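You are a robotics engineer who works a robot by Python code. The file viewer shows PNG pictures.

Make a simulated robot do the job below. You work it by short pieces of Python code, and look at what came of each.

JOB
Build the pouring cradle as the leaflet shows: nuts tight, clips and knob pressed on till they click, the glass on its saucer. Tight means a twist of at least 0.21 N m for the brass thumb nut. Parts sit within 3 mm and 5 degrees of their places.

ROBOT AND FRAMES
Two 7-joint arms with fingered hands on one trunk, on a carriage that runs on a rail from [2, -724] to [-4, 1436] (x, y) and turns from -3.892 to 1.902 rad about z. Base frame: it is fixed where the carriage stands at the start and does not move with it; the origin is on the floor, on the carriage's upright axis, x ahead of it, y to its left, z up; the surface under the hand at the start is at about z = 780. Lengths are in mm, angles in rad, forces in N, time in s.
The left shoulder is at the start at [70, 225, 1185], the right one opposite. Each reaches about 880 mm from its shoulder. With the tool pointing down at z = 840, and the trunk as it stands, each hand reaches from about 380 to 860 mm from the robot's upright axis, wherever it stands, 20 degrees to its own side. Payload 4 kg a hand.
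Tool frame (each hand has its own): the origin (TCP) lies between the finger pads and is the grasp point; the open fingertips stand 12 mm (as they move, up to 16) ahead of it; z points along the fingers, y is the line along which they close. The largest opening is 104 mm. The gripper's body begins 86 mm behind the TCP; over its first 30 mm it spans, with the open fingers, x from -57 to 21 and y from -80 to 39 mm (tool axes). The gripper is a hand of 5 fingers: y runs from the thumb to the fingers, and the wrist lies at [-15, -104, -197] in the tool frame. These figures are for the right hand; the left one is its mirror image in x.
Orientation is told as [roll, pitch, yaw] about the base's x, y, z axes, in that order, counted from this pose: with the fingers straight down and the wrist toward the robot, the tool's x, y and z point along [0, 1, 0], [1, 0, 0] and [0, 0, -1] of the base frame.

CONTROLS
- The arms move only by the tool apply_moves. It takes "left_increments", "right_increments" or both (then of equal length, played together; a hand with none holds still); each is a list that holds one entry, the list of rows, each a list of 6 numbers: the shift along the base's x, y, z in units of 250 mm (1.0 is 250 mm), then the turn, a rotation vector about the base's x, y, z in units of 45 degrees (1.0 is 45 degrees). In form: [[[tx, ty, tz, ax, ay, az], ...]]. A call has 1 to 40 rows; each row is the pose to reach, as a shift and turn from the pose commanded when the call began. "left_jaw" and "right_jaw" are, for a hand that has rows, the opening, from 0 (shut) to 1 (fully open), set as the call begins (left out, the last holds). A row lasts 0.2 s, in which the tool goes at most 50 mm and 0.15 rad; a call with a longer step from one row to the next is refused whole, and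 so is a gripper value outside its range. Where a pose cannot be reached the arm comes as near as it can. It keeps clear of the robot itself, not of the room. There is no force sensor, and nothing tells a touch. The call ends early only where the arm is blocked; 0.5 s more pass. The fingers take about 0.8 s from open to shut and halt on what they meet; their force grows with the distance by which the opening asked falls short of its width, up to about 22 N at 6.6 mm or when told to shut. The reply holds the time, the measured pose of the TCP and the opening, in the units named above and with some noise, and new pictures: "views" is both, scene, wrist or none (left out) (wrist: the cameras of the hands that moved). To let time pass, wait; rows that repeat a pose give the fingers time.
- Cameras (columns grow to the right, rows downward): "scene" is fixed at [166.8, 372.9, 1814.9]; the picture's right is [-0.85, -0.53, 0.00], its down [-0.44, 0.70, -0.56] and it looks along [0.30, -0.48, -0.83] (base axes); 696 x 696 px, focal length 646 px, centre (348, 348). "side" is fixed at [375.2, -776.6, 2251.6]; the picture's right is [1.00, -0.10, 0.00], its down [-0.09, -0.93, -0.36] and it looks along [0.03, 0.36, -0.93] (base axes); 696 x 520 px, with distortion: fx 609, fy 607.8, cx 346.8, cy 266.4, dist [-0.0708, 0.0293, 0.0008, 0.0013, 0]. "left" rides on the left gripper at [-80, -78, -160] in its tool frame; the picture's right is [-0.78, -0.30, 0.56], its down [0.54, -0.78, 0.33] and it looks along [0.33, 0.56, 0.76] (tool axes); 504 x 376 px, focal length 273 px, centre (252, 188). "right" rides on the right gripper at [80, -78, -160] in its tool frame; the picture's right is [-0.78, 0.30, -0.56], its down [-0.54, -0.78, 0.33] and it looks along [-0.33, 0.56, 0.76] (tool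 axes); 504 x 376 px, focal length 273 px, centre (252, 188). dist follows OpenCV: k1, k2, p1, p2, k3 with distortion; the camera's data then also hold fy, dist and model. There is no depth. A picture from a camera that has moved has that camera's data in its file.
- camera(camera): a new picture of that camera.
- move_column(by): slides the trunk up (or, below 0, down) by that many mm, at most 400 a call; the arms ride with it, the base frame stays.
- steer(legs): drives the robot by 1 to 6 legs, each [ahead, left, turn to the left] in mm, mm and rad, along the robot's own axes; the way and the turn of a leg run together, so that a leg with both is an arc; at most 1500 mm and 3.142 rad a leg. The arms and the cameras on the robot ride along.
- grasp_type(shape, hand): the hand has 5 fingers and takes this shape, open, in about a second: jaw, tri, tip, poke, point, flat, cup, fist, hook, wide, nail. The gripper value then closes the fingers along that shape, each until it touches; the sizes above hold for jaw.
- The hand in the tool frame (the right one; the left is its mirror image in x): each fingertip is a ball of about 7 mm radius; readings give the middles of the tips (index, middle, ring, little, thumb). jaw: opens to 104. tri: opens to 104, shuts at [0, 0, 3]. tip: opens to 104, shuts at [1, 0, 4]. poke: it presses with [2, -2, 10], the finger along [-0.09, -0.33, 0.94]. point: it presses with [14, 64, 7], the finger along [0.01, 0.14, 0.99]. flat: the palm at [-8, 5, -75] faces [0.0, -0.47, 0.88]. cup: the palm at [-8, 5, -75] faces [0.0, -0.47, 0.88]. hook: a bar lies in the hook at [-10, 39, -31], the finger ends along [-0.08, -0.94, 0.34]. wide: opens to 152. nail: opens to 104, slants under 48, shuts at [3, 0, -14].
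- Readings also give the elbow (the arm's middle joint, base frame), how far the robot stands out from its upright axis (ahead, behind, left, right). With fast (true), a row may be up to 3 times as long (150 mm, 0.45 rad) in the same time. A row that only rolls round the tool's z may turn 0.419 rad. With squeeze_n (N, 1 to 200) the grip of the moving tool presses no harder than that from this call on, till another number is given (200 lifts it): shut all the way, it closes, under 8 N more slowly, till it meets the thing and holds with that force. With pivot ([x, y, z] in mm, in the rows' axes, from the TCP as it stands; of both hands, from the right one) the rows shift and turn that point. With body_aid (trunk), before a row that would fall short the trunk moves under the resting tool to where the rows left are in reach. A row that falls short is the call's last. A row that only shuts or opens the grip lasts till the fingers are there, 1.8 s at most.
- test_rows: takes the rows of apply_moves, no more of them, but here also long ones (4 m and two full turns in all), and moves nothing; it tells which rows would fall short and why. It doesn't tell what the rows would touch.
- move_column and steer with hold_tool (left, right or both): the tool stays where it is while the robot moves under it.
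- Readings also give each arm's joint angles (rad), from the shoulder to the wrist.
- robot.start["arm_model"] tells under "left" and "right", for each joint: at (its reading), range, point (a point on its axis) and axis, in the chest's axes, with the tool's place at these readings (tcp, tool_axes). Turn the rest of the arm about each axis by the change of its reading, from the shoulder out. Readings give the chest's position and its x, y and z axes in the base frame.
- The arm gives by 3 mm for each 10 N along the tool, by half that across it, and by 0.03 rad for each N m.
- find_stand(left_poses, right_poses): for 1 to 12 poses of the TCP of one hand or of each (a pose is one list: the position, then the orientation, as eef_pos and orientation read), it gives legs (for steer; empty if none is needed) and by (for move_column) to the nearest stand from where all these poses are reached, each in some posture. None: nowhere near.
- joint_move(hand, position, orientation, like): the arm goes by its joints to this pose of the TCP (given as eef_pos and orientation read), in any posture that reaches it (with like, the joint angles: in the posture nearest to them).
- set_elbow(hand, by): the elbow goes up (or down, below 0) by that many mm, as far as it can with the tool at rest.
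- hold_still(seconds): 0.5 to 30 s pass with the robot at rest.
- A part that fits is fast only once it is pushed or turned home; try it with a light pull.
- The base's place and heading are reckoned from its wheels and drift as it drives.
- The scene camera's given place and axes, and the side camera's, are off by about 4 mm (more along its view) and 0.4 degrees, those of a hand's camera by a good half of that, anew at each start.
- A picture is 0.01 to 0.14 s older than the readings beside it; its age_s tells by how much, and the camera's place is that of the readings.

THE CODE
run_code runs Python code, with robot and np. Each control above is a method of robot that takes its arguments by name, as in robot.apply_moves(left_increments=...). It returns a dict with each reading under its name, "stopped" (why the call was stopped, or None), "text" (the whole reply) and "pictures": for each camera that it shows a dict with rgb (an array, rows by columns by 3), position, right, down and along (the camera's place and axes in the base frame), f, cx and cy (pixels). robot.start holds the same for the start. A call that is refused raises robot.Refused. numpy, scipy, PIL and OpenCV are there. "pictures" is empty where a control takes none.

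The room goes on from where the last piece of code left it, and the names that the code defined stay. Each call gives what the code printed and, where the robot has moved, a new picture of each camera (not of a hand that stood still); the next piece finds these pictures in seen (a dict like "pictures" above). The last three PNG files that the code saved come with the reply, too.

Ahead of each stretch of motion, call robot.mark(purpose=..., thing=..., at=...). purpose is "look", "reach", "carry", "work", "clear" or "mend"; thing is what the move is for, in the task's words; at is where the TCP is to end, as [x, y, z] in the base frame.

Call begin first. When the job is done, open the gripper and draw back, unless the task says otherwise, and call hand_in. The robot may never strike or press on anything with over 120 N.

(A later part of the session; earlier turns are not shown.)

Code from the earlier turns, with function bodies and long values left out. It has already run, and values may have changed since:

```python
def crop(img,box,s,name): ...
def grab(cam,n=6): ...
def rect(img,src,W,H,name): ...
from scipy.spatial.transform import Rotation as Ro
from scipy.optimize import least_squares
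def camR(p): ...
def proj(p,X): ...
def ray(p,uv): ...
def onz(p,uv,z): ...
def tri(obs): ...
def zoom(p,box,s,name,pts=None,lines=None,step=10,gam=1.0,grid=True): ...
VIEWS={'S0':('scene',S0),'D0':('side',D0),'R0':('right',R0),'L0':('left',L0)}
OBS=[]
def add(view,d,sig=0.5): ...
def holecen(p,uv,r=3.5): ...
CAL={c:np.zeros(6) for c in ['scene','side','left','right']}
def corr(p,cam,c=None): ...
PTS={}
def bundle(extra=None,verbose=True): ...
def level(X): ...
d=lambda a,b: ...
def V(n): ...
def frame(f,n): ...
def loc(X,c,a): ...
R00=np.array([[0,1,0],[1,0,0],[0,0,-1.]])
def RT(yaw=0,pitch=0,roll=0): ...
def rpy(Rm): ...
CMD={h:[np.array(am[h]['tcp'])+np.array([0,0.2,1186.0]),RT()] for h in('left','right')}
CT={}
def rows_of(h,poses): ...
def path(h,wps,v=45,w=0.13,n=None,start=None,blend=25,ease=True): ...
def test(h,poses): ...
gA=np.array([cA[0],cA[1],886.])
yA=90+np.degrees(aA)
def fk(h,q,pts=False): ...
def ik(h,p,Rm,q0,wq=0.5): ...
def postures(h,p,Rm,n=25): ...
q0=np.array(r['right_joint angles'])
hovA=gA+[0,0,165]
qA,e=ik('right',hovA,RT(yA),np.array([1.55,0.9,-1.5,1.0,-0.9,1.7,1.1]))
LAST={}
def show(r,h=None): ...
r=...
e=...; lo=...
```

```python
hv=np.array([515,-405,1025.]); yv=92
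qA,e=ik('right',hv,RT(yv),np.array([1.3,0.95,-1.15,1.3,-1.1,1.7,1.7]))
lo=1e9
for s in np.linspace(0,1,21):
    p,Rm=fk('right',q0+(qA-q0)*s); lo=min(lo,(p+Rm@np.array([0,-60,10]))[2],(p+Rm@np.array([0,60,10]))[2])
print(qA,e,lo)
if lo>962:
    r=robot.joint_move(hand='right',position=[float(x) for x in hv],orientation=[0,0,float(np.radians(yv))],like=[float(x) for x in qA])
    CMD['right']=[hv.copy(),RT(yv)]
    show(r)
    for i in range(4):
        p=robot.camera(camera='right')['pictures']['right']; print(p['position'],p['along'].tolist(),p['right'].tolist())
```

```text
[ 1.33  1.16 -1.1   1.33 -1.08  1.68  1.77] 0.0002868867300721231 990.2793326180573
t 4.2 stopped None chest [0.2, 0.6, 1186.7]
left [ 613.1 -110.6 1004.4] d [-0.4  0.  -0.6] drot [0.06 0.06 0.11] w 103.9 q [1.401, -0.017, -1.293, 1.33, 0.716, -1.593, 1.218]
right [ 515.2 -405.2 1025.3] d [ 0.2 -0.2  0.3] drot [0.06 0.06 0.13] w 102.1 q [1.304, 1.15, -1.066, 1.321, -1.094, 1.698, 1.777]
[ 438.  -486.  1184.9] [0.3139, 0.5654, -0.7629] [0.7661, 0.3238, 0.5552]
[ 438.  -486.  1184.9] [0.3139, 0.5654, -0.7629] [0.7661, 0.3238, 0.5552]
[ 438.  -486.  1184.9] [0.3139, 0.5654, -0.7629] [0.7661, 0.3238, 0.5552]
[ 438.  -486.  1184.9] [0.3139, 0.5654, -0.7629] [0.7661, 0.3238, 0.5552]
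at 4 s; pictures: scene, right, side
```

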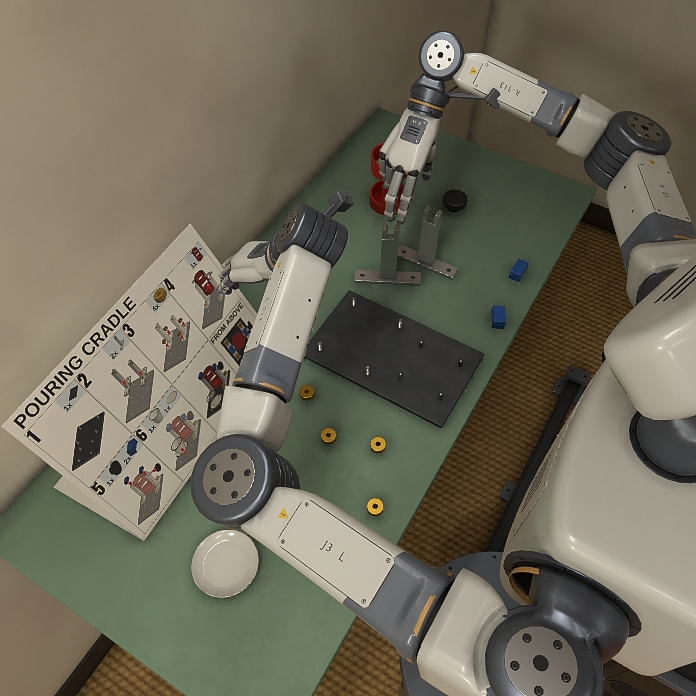

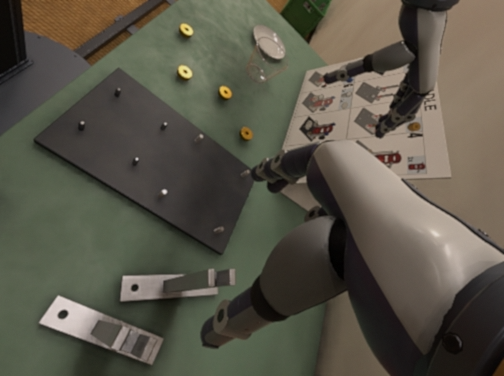

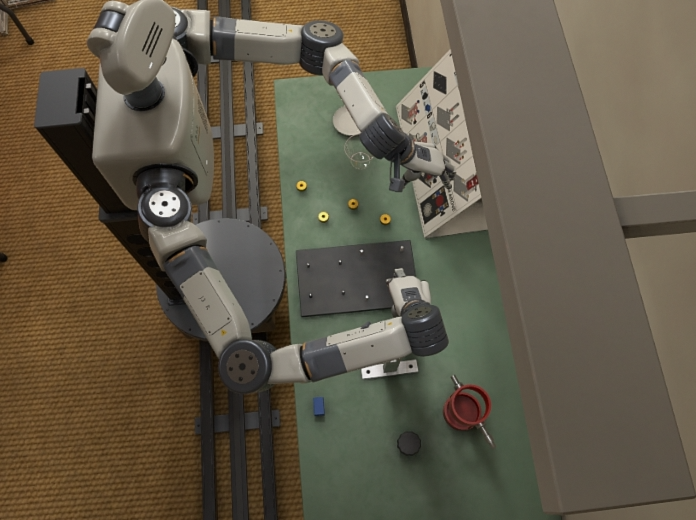

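```python
def tcp_from(h,p):
    Rm=camR(p).T@CT[h][1]; return p['position']-Rm@CT[h][0],Rm
R1=grab('right',6); VIEWS['R1']=('right',R1); S1=grab('scene',6); D1=grab('side',6)
p,Rm=tcp_from('right',R1); print(p,np.degrees(rpy(Rm)))
def pred(view,names): return proj(V(view),[PTS[n] for n in names])
nm=list(PTS); uv=pred('R1',nm)
for n,u in zip(nm,uv): print(n,u,end='; ')
zoom(R1,(25,10,285,260),5,'a.png',pts=uv,gam=.75,step=20)
zoom(R1,(30,255,250,370),6,'b.png',pts=uv,gam=.8)
zoom(S1,(365,25,515,235),6,'c.png')
```

```text
[ 515.56 -405.79 1024.29] [ 0.04  0.21 91.97]
Af [207.43 283.  ]; An [133.74 286.22]; Atf [231.63 275.44]; Atn [209.86 276.13]; Bf [145.81 345.6 ]; Bn [ 61.54 312.95]; Btf [146.71 348.43]; Btn [118.18 337.17]; cFL [256.97 171.8 ]; cFR [222.   252.72]; cNR [ 31.76 137.03]; n1 [246.43 131.51]; n2 [224.98  90.17]; n3 [184.02  69.49]; n4 [185.32  26.73]; pFL [164.04 121.76]; pFR [135.49 157.33]; pNL [116.96  87.28]; pNR [ 80.1  121.01]; sFL [247.24 169.87]; sFR [220.76 227.  ]; sNL [200.32 134.46]; sNR [163.38 190.13];
at 4 s; pictures: a.png, b.png, c.png
```

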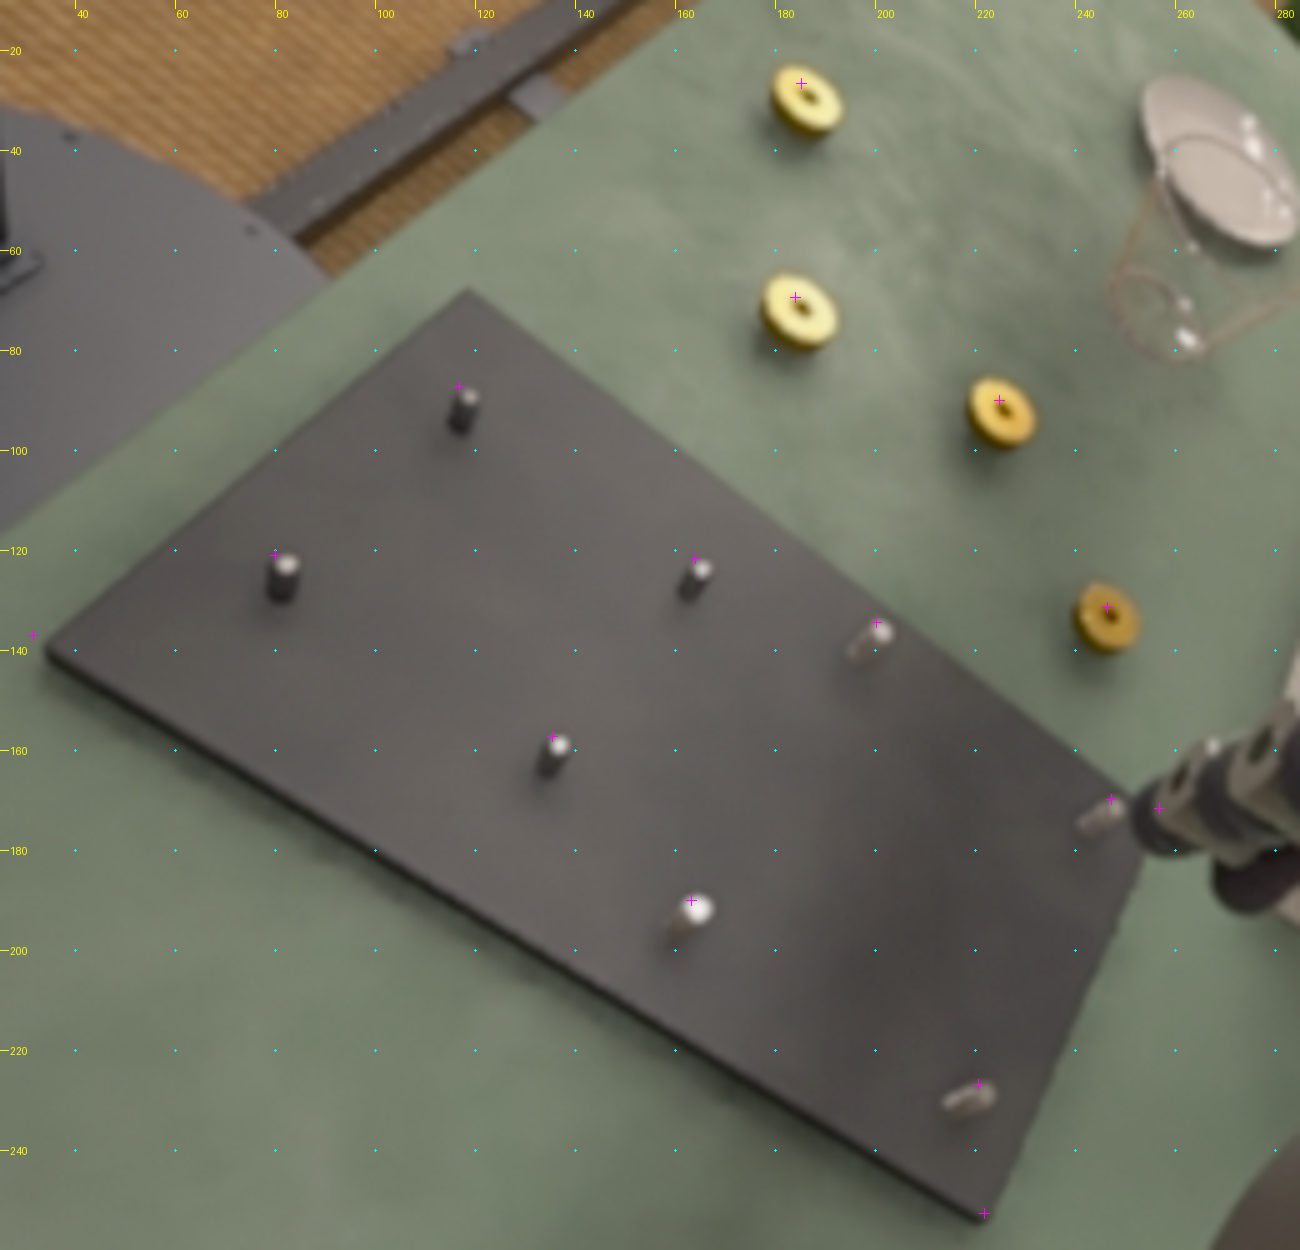

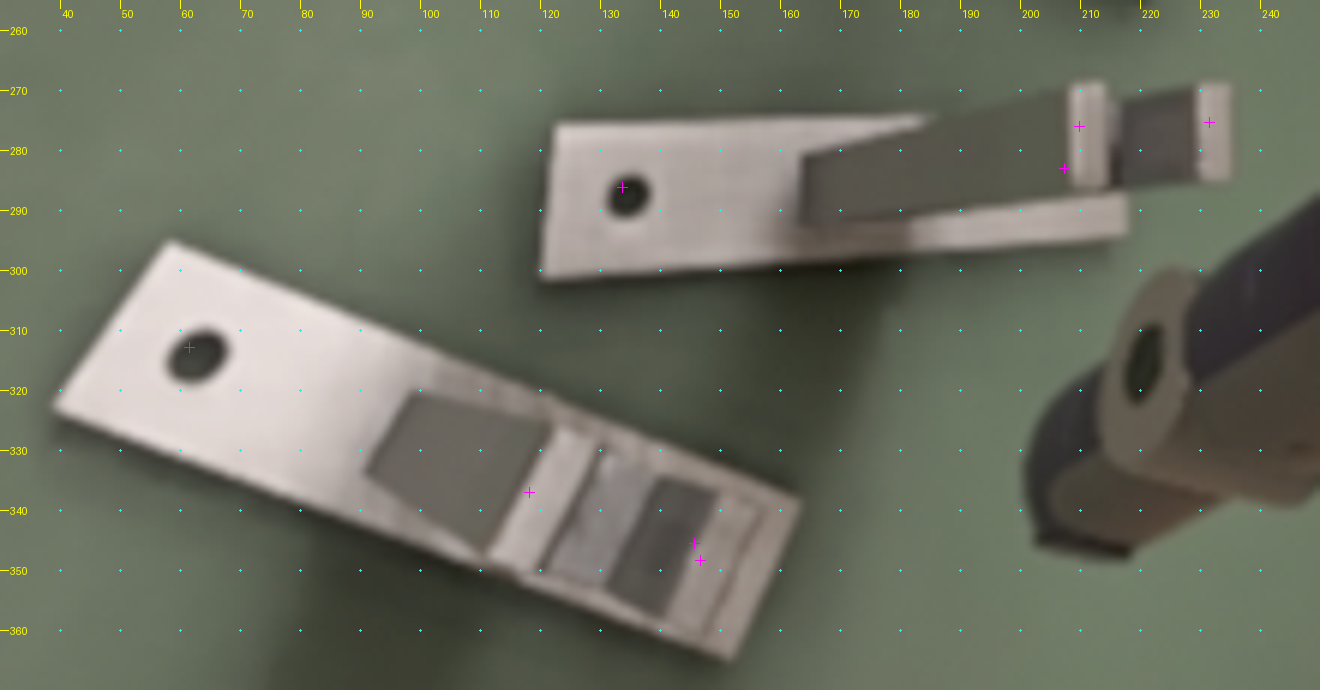

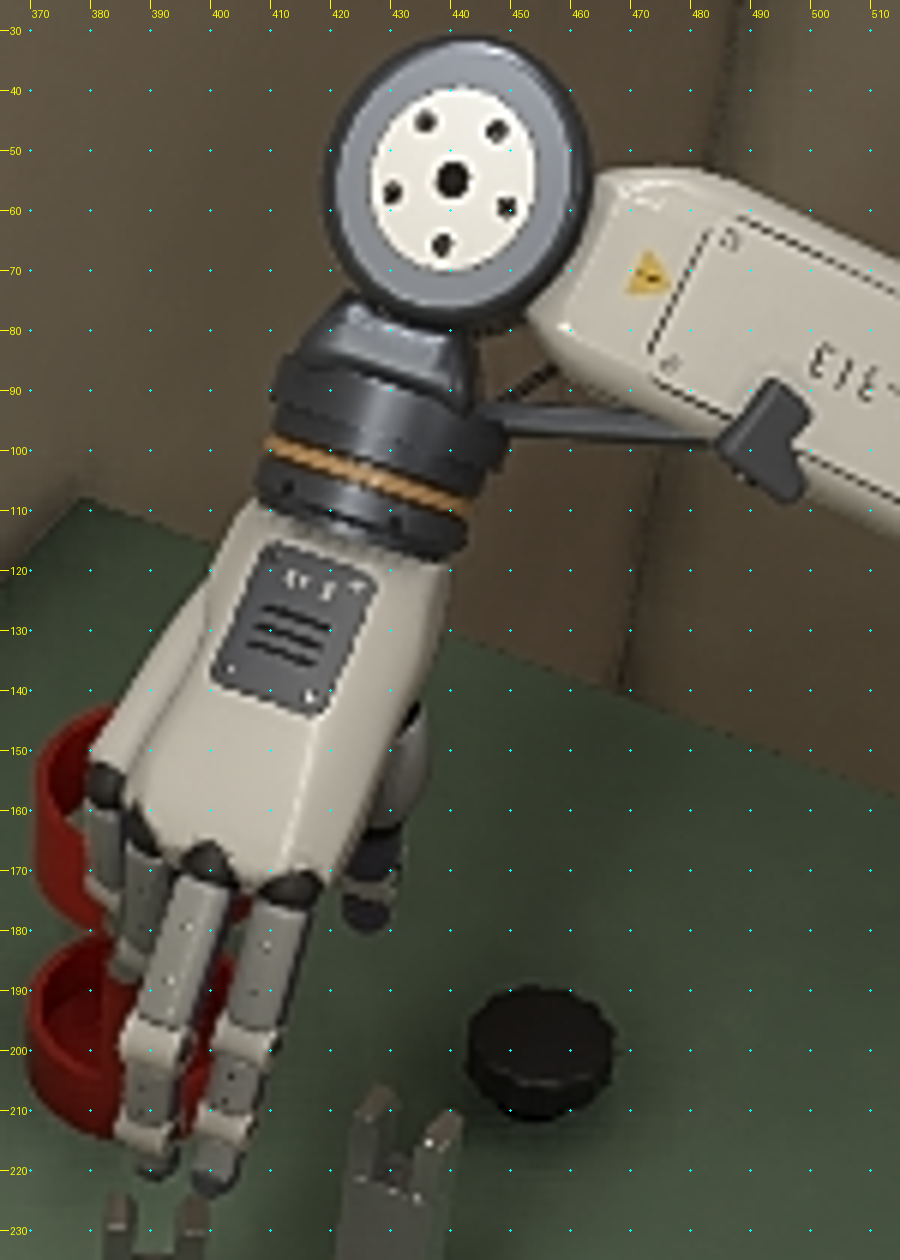

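```python
def z2(box,s,d): return {k:(box[0]+v[0]/s,box[1]+v[1]/s) for k,v in d.items()}
add('R1',z2((25,10),5,dict(n4=(809,96),n3=(802,307),n2=(1004,410),n1=(1109,613),pNL=(469,397),pNR=(287,564),pFL=(702,569),pFR=(560,745),sNL=(882,632),sNR=(698,908),sFL=(1116,809),sFR=(985,1094),cNR=(46,645),cFR=(989,1219))))
add('R1',z2((30,255),6,dict(An=(629,196),Bn=(198,356),Atn=(1089,134),Atf=(1214,131),Btn=(542,497),Btf=(714,566))))
DV={}
def V(n):
    cam,p=VIEWS[n]; return corr(p,cam,CAL[cam]+DV.get(n,np.zeros(6)))
def bundle(extra=None,verbose=True,only=None):
    names=sorted({o[1] for o in OBS}); 
    names=[n for n in names if len({o[0] for o in OBS if o[1]==n})>1]
    cams=list(CAL); hv_=[v for v in VIEWS if VIEWS[v][0] in('left','right') and any(o[0]==v for o in OBS)]
    X0=[PTS[n] if n in PTS else tri([(V(o[0]),o[2]) for o in OBS if o[1]==n])[0] for n in names]
    idx={n:i for i,n in enumerate(names)}; byv={}
    for o in OBS:
        if o[1] in idx: byv.setdefault(o[0],[]).append(o)
    sg={'scene':[4,4,7,.4,.4,.4],'side':[4,4,7,.4,.4,.4],'left':[2,2,3,.25,.25,.25],'right':[2,2,3,.25,.25,.25]}
    sv=np.array([.7,.7,.7,.12,.12,.12]); k0=24+6*len(hv_)
    def f(x):
        C=x[:24].reshape(4,6); E=x[24:k0].reshape(-1,6); X=x[k0:].reshape(-1,3); r=[]
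        for v,os_ in byv.items():
            cam,p=VIEWS[v]; q=corr(p,cam,C[cams.index(cam)]+(E[hv_.index(v)] if v in hv_ else 0))
            uv=proj(q,X[[idx[o[1]] for o in os_]])
            r.append(((uv-np.array([o[2] for o in os_]))/np.array([o[3] for o in os_])[:,None]).ravel())
        for i,c in enumerate(cams): r.append(C[i]/sg[c])
        r.append((E/sv).ravel())
        if extra: r.append(np.array(extra({n:X[i] for n,i in idx.items()})))
        return np.concatenate(r)
    s=least_squares(f,np.r_[np.array([CAL[c] for c in cams]).ravel(),np.array([DV.get(v,np.zeros(6)) for v in hv_]).ravel(),np.array(X0).ravel()],loss='soft_l1',f_scale=1.5)
    for i,c in enumerate(cams): CAL[c]=s.x[6*i:6*i+6]
    for i,v in enumerate(hv_): DV[v]=s.x[24+6*i:30+6*i]
    for n,i in idx.items(): PTS[n]=s.x[k0+3*i:k0+3+3*i]
    J=s.jac; sd=np.sqrt(np.diag(np.linalg.inv(J.T@J)))
    if verbose:
        print('rms',np.sqrt(np.mean(s.fun**2)))
        for i,c in enumerate(cams): print(c,CAL[c],sd[6*i:6*i+6])
        for v in hv_[-4:]: print(v,DV[v])
        for n,i in idx.items():
            if only is None or n in only: print(n,PTS[n],sd[k0+3*i:k0+3+3*i])
    for v,os_ in byv.items():
        for o in os_:
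            e=proj(V(v),PTS[o[1]])[0]-o[2]
            if np.abs(e).max()>2*o[3]: print('  big',v,o[1],e)
bundle(level)
cA,aA=frame('Af','An'); cB,aB=frame('Bf','Bn'); print(cA,np.degrees(aA),cB,np.degrees(aB))
```

```text
rms 0.2934276767030289
scene [-1.16  1.96  1.44  0.3  -0.06 -0.41] [3.24 3.6  4.79 0.18 0.15 0.19]
side [ 0.24 -0.57  1.7   0.01  0.14 -0.06] [3.38 3.41 5.31 0.13 0.13 0.2 ]
left [-0.75 -0.3  -0.14  0.    0.09  0.03] [1.69 1.57 2.4  0.22 0.23 0.23]
right [-0.45 -0.39 -0.02 -0.11 -0.05  0.15] [1.42 1.27 1.82 0.17 0.14 0.17]
R0 [-0.14  0.11  0.37  0.07 -0.02  0.  ]
L0 [-0.09 -0.04 -0.01  0.    0.02  0.01]
R1 [ 0.08 -0.16 -0.37 -0.1   0.01  0.03]
Af [ 598.03 -382.75  785.98] [1.47 1.27 3.5 ]
An [ 505.28 -431.25  785.96] [1.16 1.15 3.5 ]
Atf [ 561.98 -401.25  928.61] [1.16 1.05 2.78]
Atn [ 540.53 -412.45  928.6 ] [1.09 1.04 2.78]
Bf [ 555.89 -484.54  785.97] [1.4  1.41 3.5 ]
Bn [ 451.15 -487.73  785.95] [1.14 1.26 3.5 ]
Btf [ 515.79 -486.07  928.61] [1.08 1.15 2.78]
Btn [ 491.05 -486.56  928.6 ] [1.03 1.14 2.78]
cFL [ 598.13 -153.49  790.07] [1.51 1.52 3.39]
cFR [ 598.34 -331.88  790.05] [1.4  1.19 3.39]
cNR [ 299.95 -332.66  790.03] [1.29 1.14 3.39]
n1 [540.55 -87.67 792.61] [1.41 1.74 3.39]
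n2 [460.46 -34.4  792.58] [1.52 1.88 3.39]
n3 [377.69 -64.53 792.6 ] [1.46 1.78 3.39]
n4 [326.19  34.64 792.59] [1.71 2.15 3.4 ]
pFL [ 409.68 -201.97  805.49] [1.21 1.37 3.2 ]
pFR [ 409.99 -283.79  805.51] [1.06 1.08 3.2 ]
pNL [ 327.61 -202.21  805.5 ] [1.3  1.41 3.2 ]
pNR [ 327.76 -284.17  805.51] [1.23 1.25 3.2 ]
sFL [ 571.2  -180.55  809.6 ] [1.34 1.35 3.21]
sFR [ 571.56 -304.98  809.6 ] [1.29 1.17 3.21]
sNL [ 467.38 -180.98  809.62] [1.24 1.43 3.21]
sNR [ 467.41 -305.25  809.64] [1.06 1.06 3.21]
[ 551.65 -407.    785.97] 27.608197650429734 [ 503.52 -486.14  785.96] 1.7442423530267535
at 4 s; pictures: none, as the robot has not moved
```

```python
def go(R=None,L=None,rj=None,lj=None,quiet=False,**kw):
    a={}
    if R is not None and L is not None:
        n=max(len(R),len(L)); R=list(R)+[R[-1]]*(n-len(R)); L=list(L)+[L[-1]]*(n-len(L))
    for h,ps,j in(('right',R,rj),('left',L,lj)):
        if ps is not None:
            a[h+'_increments']=[[list(map(float,x)) for x in rows_of(h,ps)]]
            if j is not None: a[h+'_jaw']=float(j)
    r=robot.apply_moves(**a,**kw)
    for h,ps in(('right',R),('left',L)):
        if ps is not None: CMD[h]=[np.array(ps[-1][0],float),ps[-1][1].copy()]
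    if r['stopped'] or 'short' in r['text']: print('!!',r['text'])
    if not quiet: show(r,None if (R is not None and L is not None) else ('right' if R is not None else 'left'))
    else: LAST.update({k:v for k,v in r.items() if k not in('pictures','text')})
    return r
def mark(p,t,at): robot.mark(purpose=p,thing=t,at=[float(x) for x in at])
yA=90+np.degrees(aA); gA=np.array([cA[0],cA[1],890.])-1.5*RT(yA)[:,0]
pr=path('right',[(gA+[0,0,75],RT(yA)),(gA,RT(yA))],v=35,blend=15)
pl=path('left',[([460,-34,935],RT(-45))],n=len(pr))
print(len(pr),test('right',pr),test('left',pl))
mark('reach','first post',gA)
r=go(pr,pl,rj=0.45)
print(r['right_fingertips'])
```

```text
8 every row is in reach
right fingertips at the last pose, as now bent (base frame): [[518.0, -359.0, 887.0], [534.0, -350.0, 886.0], [578.0, -401.0, 945.0], [589.0, -397.0, 952.0], [581.0, -459.0, 888.0]] every row is in reach
left fingertips at the last pose, as now bent (base frame): [[497.0, -79.0, 931.0], [510.0, -68.0, 930.0], [522.0, -57.0, 934.0], [531.0, -44.0, 953.0], [418.0, 8.0, 932.0]]
t 6.3 stopped None chest [0.7, 0.8, 1182.7]
left [460.7 -33.8 934.3] d [ 0.7  0.2 -0.7] drot [-0.16  0.08  0.02] w 103.6 q [1.197, 0.478, -1.342, 2.059, 0.867, -1.281, 0.752]
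right [ 553.  -406.9  889.7] d [ 0.02 -0.6  -0.3 ] drot [ 0.15  0.08 -0.09] w 46.0 q [1.234, 0.857, -1.213, 0.878, -1.222, 1.806, 1.131]
[[9.2, 30.9, 4.1], [-8.3, 29.8, 4.3], [-24.7, -7.1, -55.3], [-36.6, -8.2, -62.1], [0.4, -30.7, 3.3]]
at 6 s; pictures: scene, right, left, side
```

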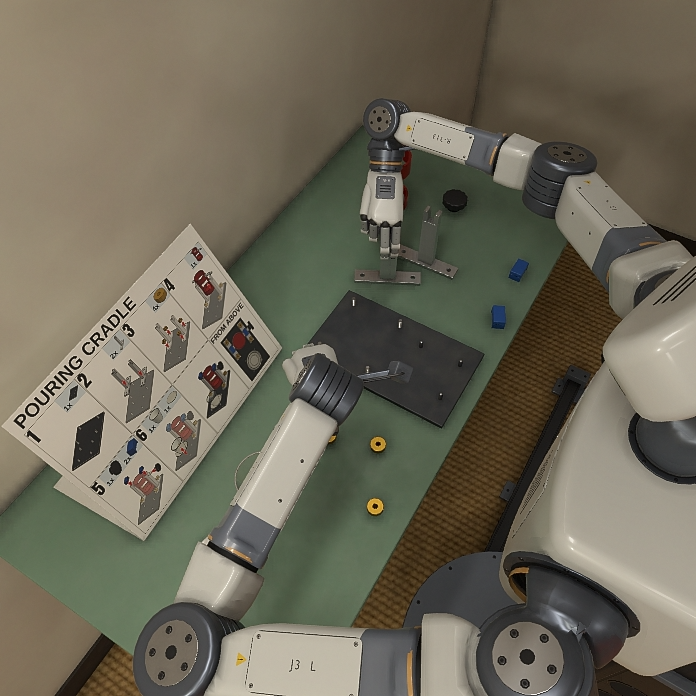

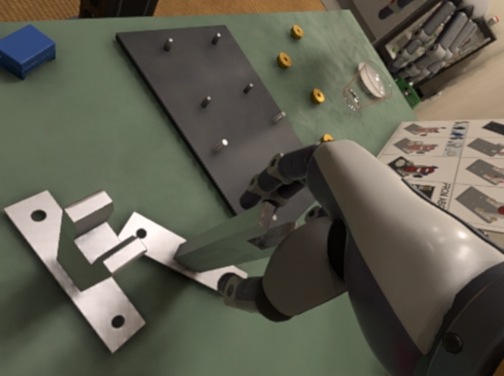

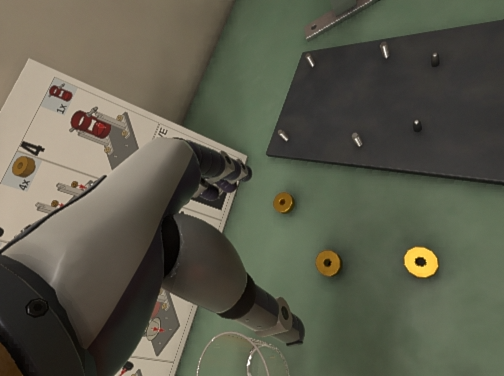

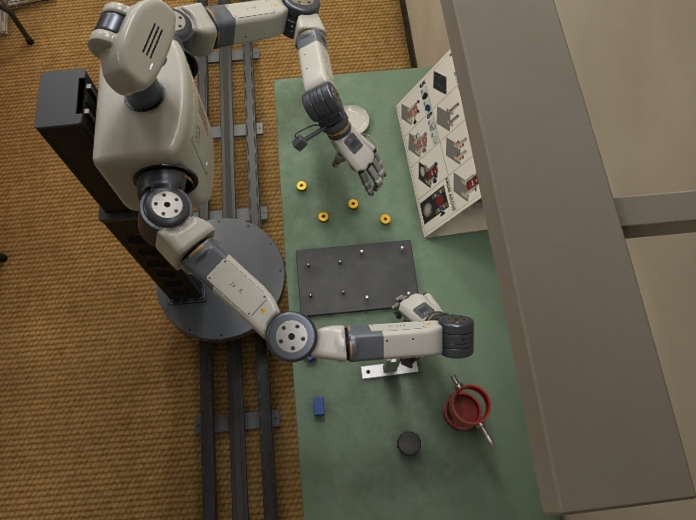

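```python
R2=grab('right',6); L1=grab('left',6); S2=grab('scene',6); VIEWS['R2']=('right',R2); VIEWS['L1']=('left',L1)
print(tcp_from('right',R2)[0],np.degrees(rpy(tcp_from('right',R2)[1])),tcp_from('left',L1)[0],np.degrees(rpy(tcp_from('left',L1)[1])))
nm=list(PTS)
zoom(R2,(0,15,350,360),4,'a.png',pts=pred('R2',nm),gam=.75,step=20)
zoom(L1,(255,25,465,290),5,'b.png',pts=pred('L1',nm),gam=.75,step=20)
rect(S2['rgb'],[[1.5,425.5],[189.5,223],[280,343],[143.5,540.5]],1600,1000,'c.png');
```

```text
[ 552.5  -406.35  889.18] [  0.    -0.11 117.5 ] [460.02 -32.77 934.95] [ -0.09  -0.06 -44.97]
at 6 s; pictures: a.png, b.png, c.png
```

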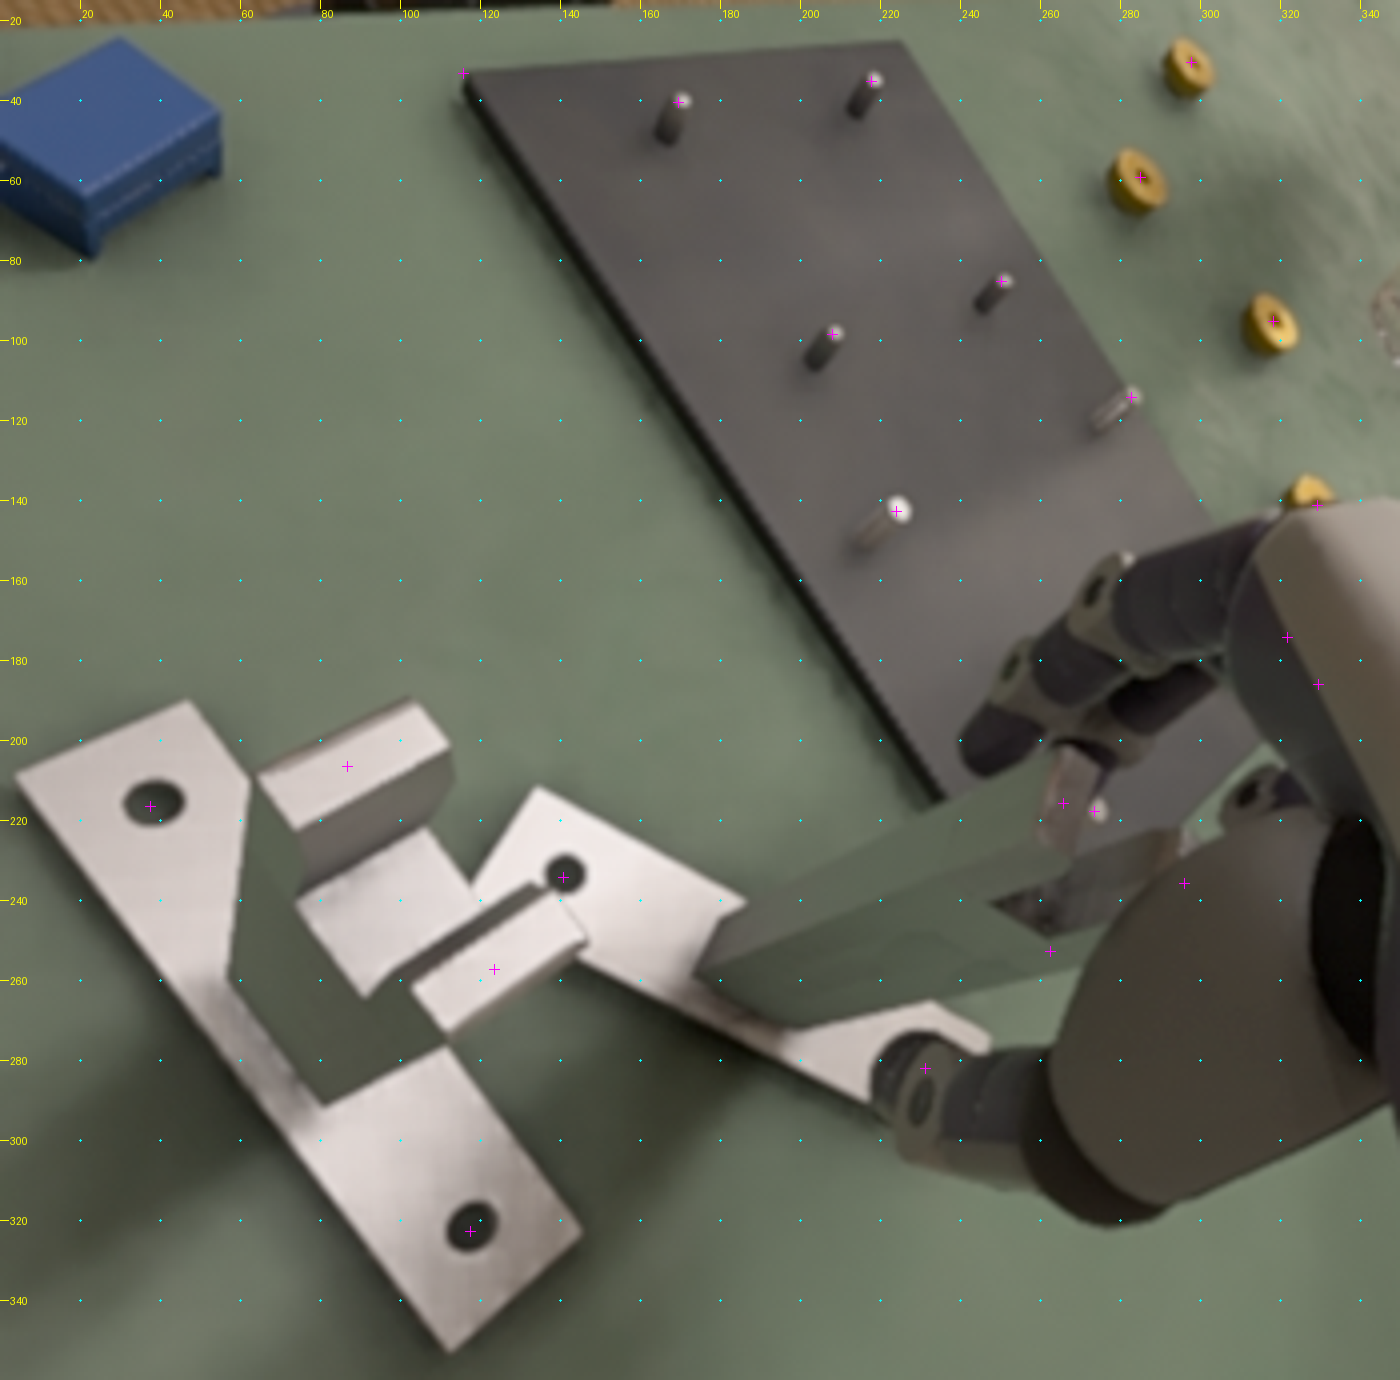

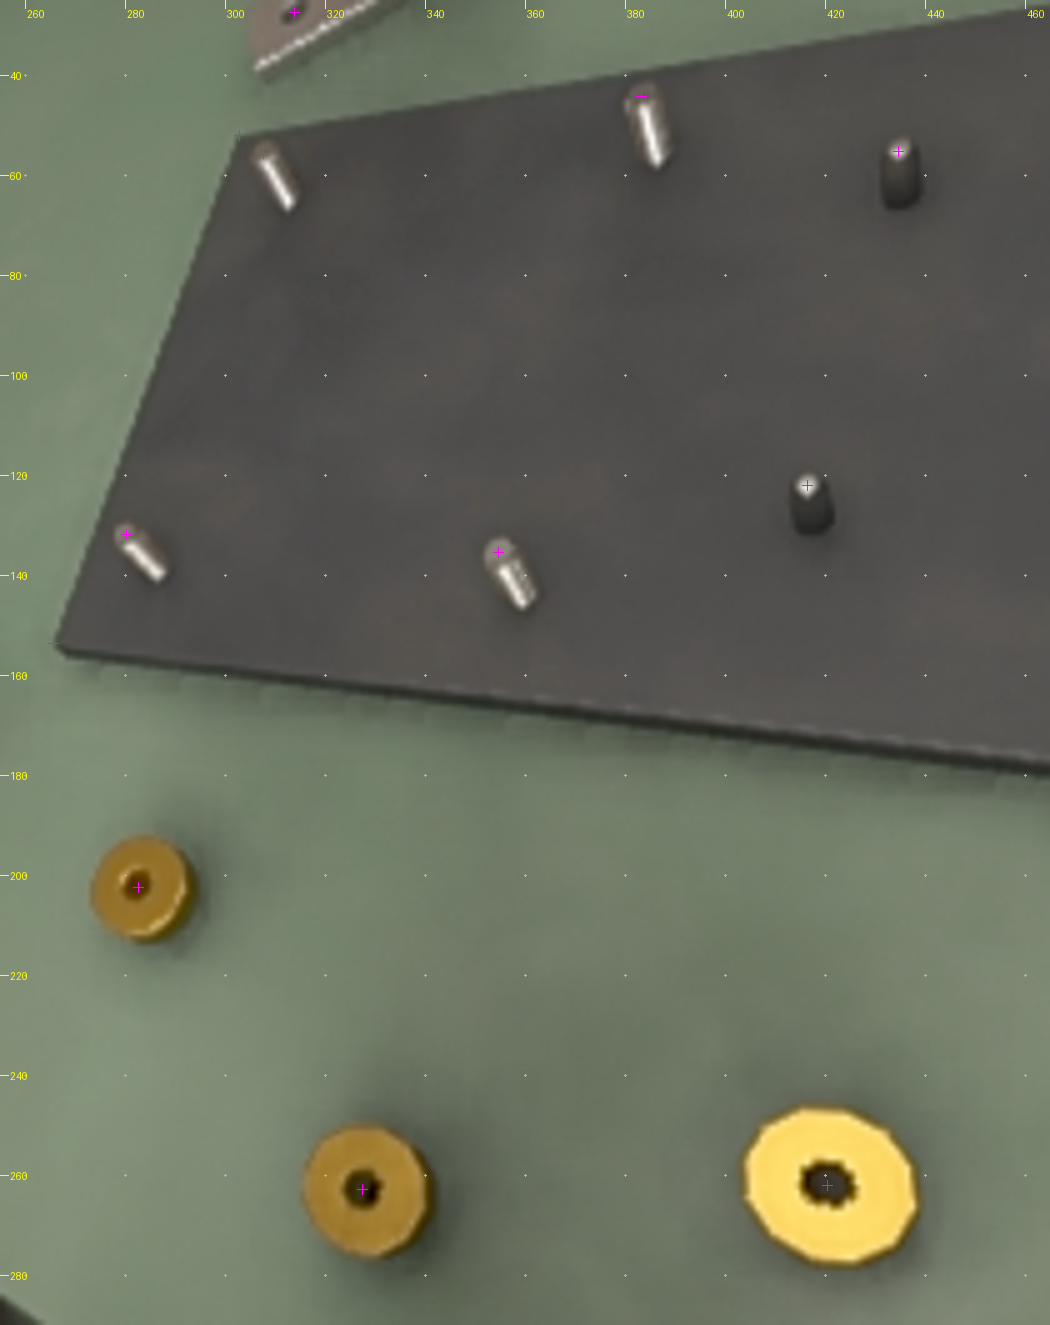

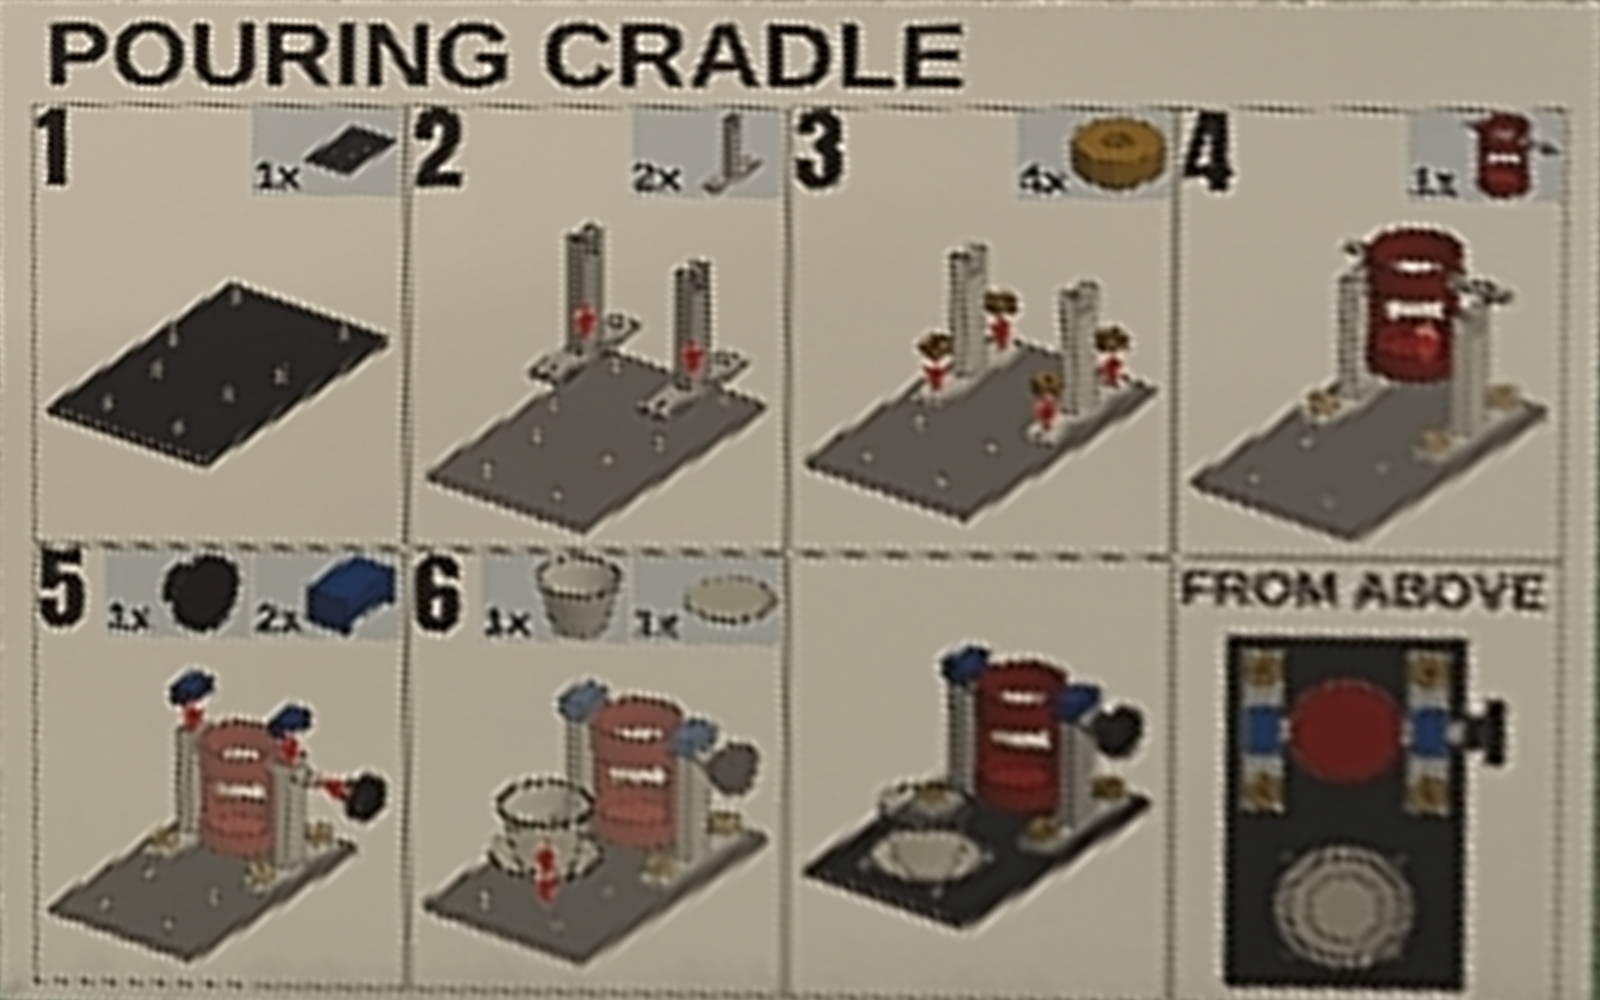

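```python
add('R2',z2((0,15),4,dict(pNR=(682,101),pNL=(875,80),pFR=(835,333),pFL=(1005,281),sNL=(1134,396),sNR=(899,509),sFR=(1098,810),cNR=(467,73),n4=(1193,62),n3=(1142,178),n2=(1275,321),An=(566,873),Bn=(154,803),Bf=(472,1227),Btn=(354,764),Btf=(500,962))),sig=0.4)
add('L1',z2((255,25),5,dict(sFL=(125,534),sNL=(500,552),sNR=(644,97),sFR=(264,152),pFL=(808,485),pFR=(900,149),cFL=(54,643),cFR=(239,136),n1=(137,885),n2=(363,1189),n3=(829,1184))),sig=0.4)
bundle(level)
cA,aA=frame('Af','An'); cB,aB=frame('Bf','Bn'); print(cA,np.degrees(aA),cB,np.degrees(aB))
print('post in tool',CMD['right'][1].T@(cA-CMD['right'][0]))
r=go([CMD['right']],rj=0.0); print(r['right_fingertips'])
```

```text
rms 0.30648302504245206
scene [-1.16  1.79  2.17  0.3  -0.07 -0.4 ] [3.04 3.33 3.44 0.16 0.14 0.15]
side [ 0.38 -0.55  2.08  0.    0.15 -0.07] [3.32 3.34 4.21 0.13 0.13 0.16]
left [-1.19  0.04  0.04 -0.03  0.02  0.08] [1.46 1.34 1.63 0.17 0.18 0.15]
right [-0.57 -0.33 -0.33 -0.14 -0.05  0.16] [1.21 1.06 1.54 0.13 0.11 0.13]
L0 [-0.08  0.03 -0.    0.01  0.02  0.  ]
R1 [ 0.18 -0.32 -0.27 -0.11 -0.    0.01]
R2 [-0.15  0.12 -0.05 -0.01  0.02  0.04]
L1 [-0.05 -0.02  0.   -0.02 -0.01  0.02]
Af [ 597.59 -382.54  786.75] [1.1  1.03 2.32]
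An [ 504.78 -430.93  786.75] [0.81 0.87 2.31]
Atf [ 561.74 -401.09  928.91] [0.87 0.83 2.01]
Atn [ 540.3  -412.29  928.9 ] [0.82 0.82 2.01]
Bf [ 555.23 -484.42  786.73] [0.91 0.97 2.32]
Bn [ 450.87 -487.53  786.71] [0.87 0.94 2.31]
Btf [ 515.39 -485.79  928.94] [0.78 0.87 2.01]
Btn [ 491.06 -486.47  928.85] [0.78 0.87 2.  ]
cFL [ 597.81 -153.49  790.57] [0.98 0.93 2.22]
cFR [ 598.15 -331.63  790.56] [0.96 0.89 2.22]
cNR [ 299.85 -332.51  790.53] [0.98 0.87 2.21]
n1 [540.42 -87.94 793.46] [0.97 0.99 2.23]
n2 [460.08 -34.58 793.41] [0.98 1.05 2.23]
n3 [377.57 -64.82 793.42] [0.95 1.01 2.23]
n4 [325.88  34.44 793.43] [1.22 1.37 2.24]
pFL [ 409.6  -201.8   806.29] [0.81 0.85 2.1 ]
pFR [ 409.72 -283.84  806.32] [0.76 0.77 2.1 ]
pNL [ 327.49 -201.98  806.32] [0.94 1.   2.11]
pNR [ 327.65 -284.14  806.31] [0.91 0.91 2.11]
sFL [ 570.98 -180.43  810.29] [0.88 0.85 2.12]
sFR [ 571.31 -304.83  810.31] [0.82 0.81 2.12]
sNL [ 466.88 -180.78  810.32] [0.81 0.86 2.11]
sNR [ 466.96 -304.94  810.3 ] [0.75 0.76 2.11]
[ 551.19 -406.74  786.75] 27.53575327054995 [ 503.05 -485.97  786.72] 1.704236905830779
post in tool [  1.79   0.45 103.25]
t 8.5 stopped None chest [0.8, 0.7, 1182.7]
right [ 552.8 -407.   889.6] d [-0.18 -0.7  -0.4 ] drot [ 0.25  0.13 -0.09] w 9.0 q [1.234, 0.857, -1.213, 0.878, -1.22, 1.806, 1.131]
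[[7.9, 12.3, 3.9], [-9.3, 13.0, 4.0], [-24.9, -7.3, -60.0], [-36.8, -7.0, -66.2], [-0.1, -12.6, 2.2]]
at 8 s; pictures: scene, right, side
```

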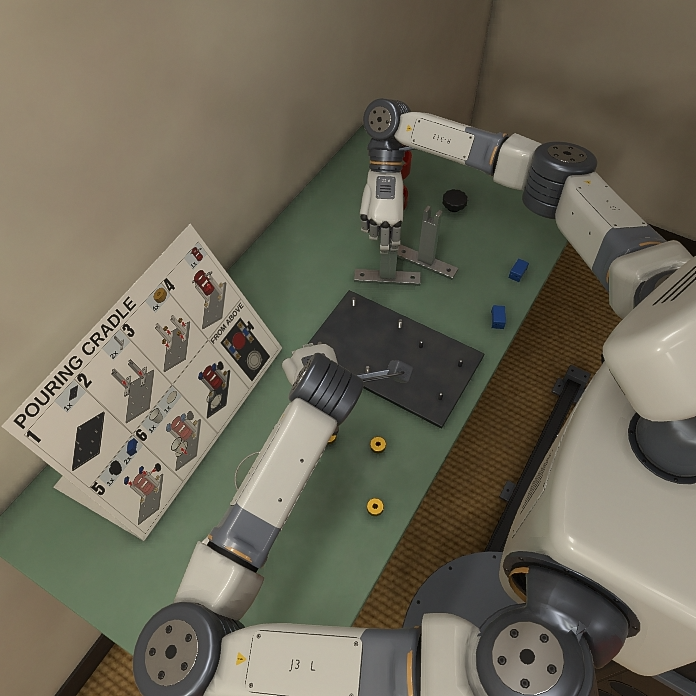

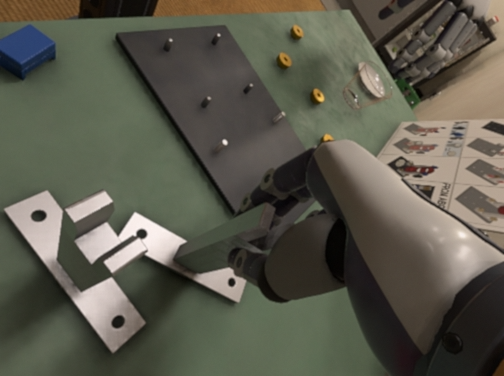

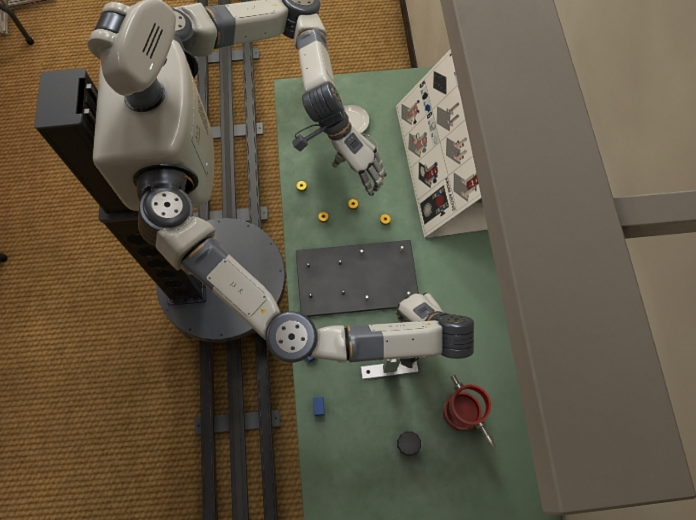

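```python
def blob(p,uv,r=6,dark=True,ch=None):
    g=p['f32'].mean(2) if ch is None else p['f32'][...,ch]
    if not dark: g=-g
    u0,v0=uv; k=int(r)+3
    for it in range(5):
        Vv,U=np.mgrid[int(v0)-k:int(v0)+k+1,int(u0)-k:int(u0)+k+1]
        dd=np.hypot(U+.5-u0,Vv+.5-v0); m=dd<r; G=g[Vv,U]
        bg=np.median(G[(dd>r-1.2)&m]); fg=np.percentile(G[m],8)
        w=np.clip(((bg-G)/(bg-fg)-0.2)/0.6,0,1)*m
        u0=(w*(U+.5)).sum()/w.sum(); v0=(w*(Vv+.5)).sum()/w.sum()
    return np.array([u0,v0])
R3=grab('right',6); R3c=corr(R3,'right',CAL['right']+DV['R2'])
hn=blob(R3,(141.5,233.3),7.5); hf=blob(R3,(231.5,282.5),6)
Hn,Hf=onz(R3c,hn,786.75),onz(R3c,hf,786.75); print(hn,hf,Hn,Hf,np.linalg.norm(Hn-Hf))
def totool(X,h='right'): return CMD[h][1].T@(X-CMD[h][0])
print(totool(Hn),totool(Hf))
def place_pose(tn,tf,sn,sf,z,h='right'):
    e=sf-sn; a=np.arctan2(e[1],e[0]); v=RT(90)@(tf-tn); yaw=90+np.degrees(a-np.arctan2(v[1],v[0]))
    Rm=RT(yaw); p=(sn+sf)/2-Rm@((tn+tf)/2); p[2]=z; return p,yaw
tn,tf=totool(Hn),totool(Hf)
p,yaw=place_pose(tn,tf,PTS['sNL'],PTS['sFL'],924); print(p,yaw)
pr=path('right',[(gA+[0,0,60],RT(yA)),([p[0],p[1],950],RT(yaw)),(p,RT(yaw))],v=35,w=.1,blend=20)
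print(len(pr),test('right',pr))
mark('carry','first post',[p[0],p[1],899])
r=go(pr); print(r['right_fingertips'])
```

```text
[141.19 234.38] [231.7  282.39] [ 505.32 -431.79  786.75] [ 597.94 -383.65  786.75] 104.37875550273131
[ 54.05  -0.49 103.25] [-50.33  -0.76 103.25]
[ 520.79 -179.97  924.  ] 90.334923187092
11 every row is in reach
right fingertips at the last pose, as now bent (base frame): [[513.0, -168.0, 920.0], [530.0, -168.0, 920.0], [546.0, -187.0, 984.0], [557.0, -187.0, 990.0], [521.0, -193.0, 921.0]]
t 11.2 stopped None chest [0.7, 1.0, 1182.7]
right [ 519.8 -179.3  924.1] d [-0.99  0.67  0.1 ] drot [ 0.06 -0.11  0.08] w 6.9 q [1.175, 0.897, -1.201, 1.667, -1.306, 1.23, 2.211]
[[6.6, 6.0, 1.7], [-7.9, 2.9, -0.6], [-26.0, -4.5, -64.9], [-36.6, -5.7, -71.5], [0.7, 2.8, -2.1]]
at 11 s; pictures: scene, right, side
```

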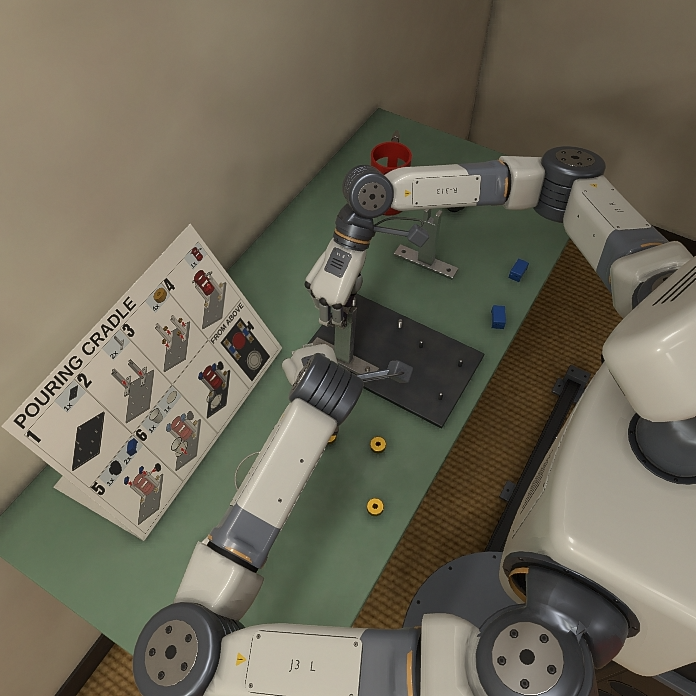

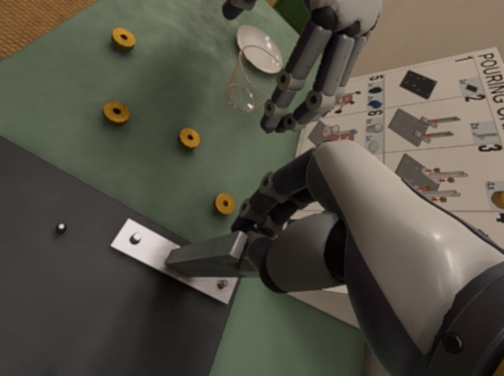

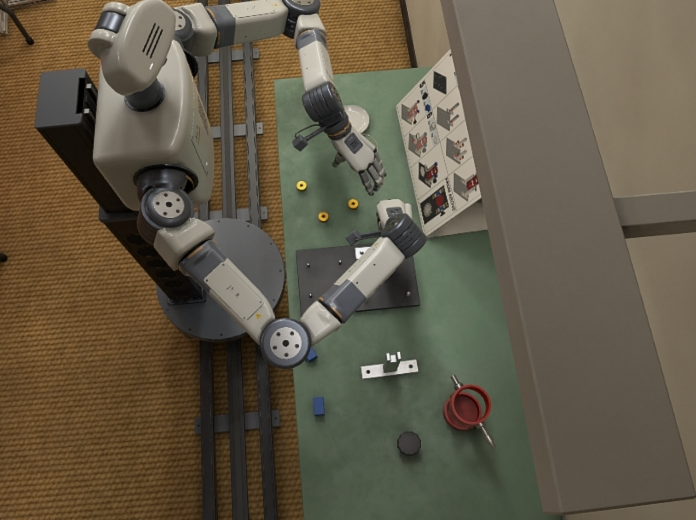

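```python
R4=grab('right',6); L2=grab('left',6); S3=grab('scene',6)
R4c=corr(R4,'right'); L2c=corr(L2,'left',CAL['left']+DV['L1'])
def box_lines(p,c,a,hx,hy,z0,z1):
    Rz=Ro.from_euler('z',a).as_matrix(); C=[np.array([c[0],c[1],0])+Rz@np.array([sx*hx,sy*hy,0]) for sx,sy in((1,1),(1,-1),(-1,-1),(-1,1),(1,1))]
    Ls=[proj(p,[x+[0,0,z] for x in C]) for z in {z0,z1}]
    Ls+=[proj(p,[x+[0,0,z0],x+[0,0,z1]]) for x in C[:4]]
    return Ls
cL=(PTS['sNL']+PTS['sFL'])/2; aL=np.radians(0.2)
def post_lines(p,c,a,z=790.5): return box_lines(p,c,a,68.3,15.2,z+5.2,z+5.2)+box_lines(p,c,a,15.5,8,z+5.2,z+147.5)
zoom(R4,(100,170,330,320),6,'a.png',lines=post_lines(R4c,cL,aL),pts=proj(R4c,[PTS['sNL'],PTS['sFL']]),gam=.7)
zoom(L2,(190,0,420,180),6,'b.png',gam=.7,pts=proj(L2c,[PTS['sNL'],PTS['sFL']]))
zoom(S3,(290,260,400,390),9,'c.png',gam=.7)
```

```text
at 11 s; pictures: a.png, b.png, c.png
```

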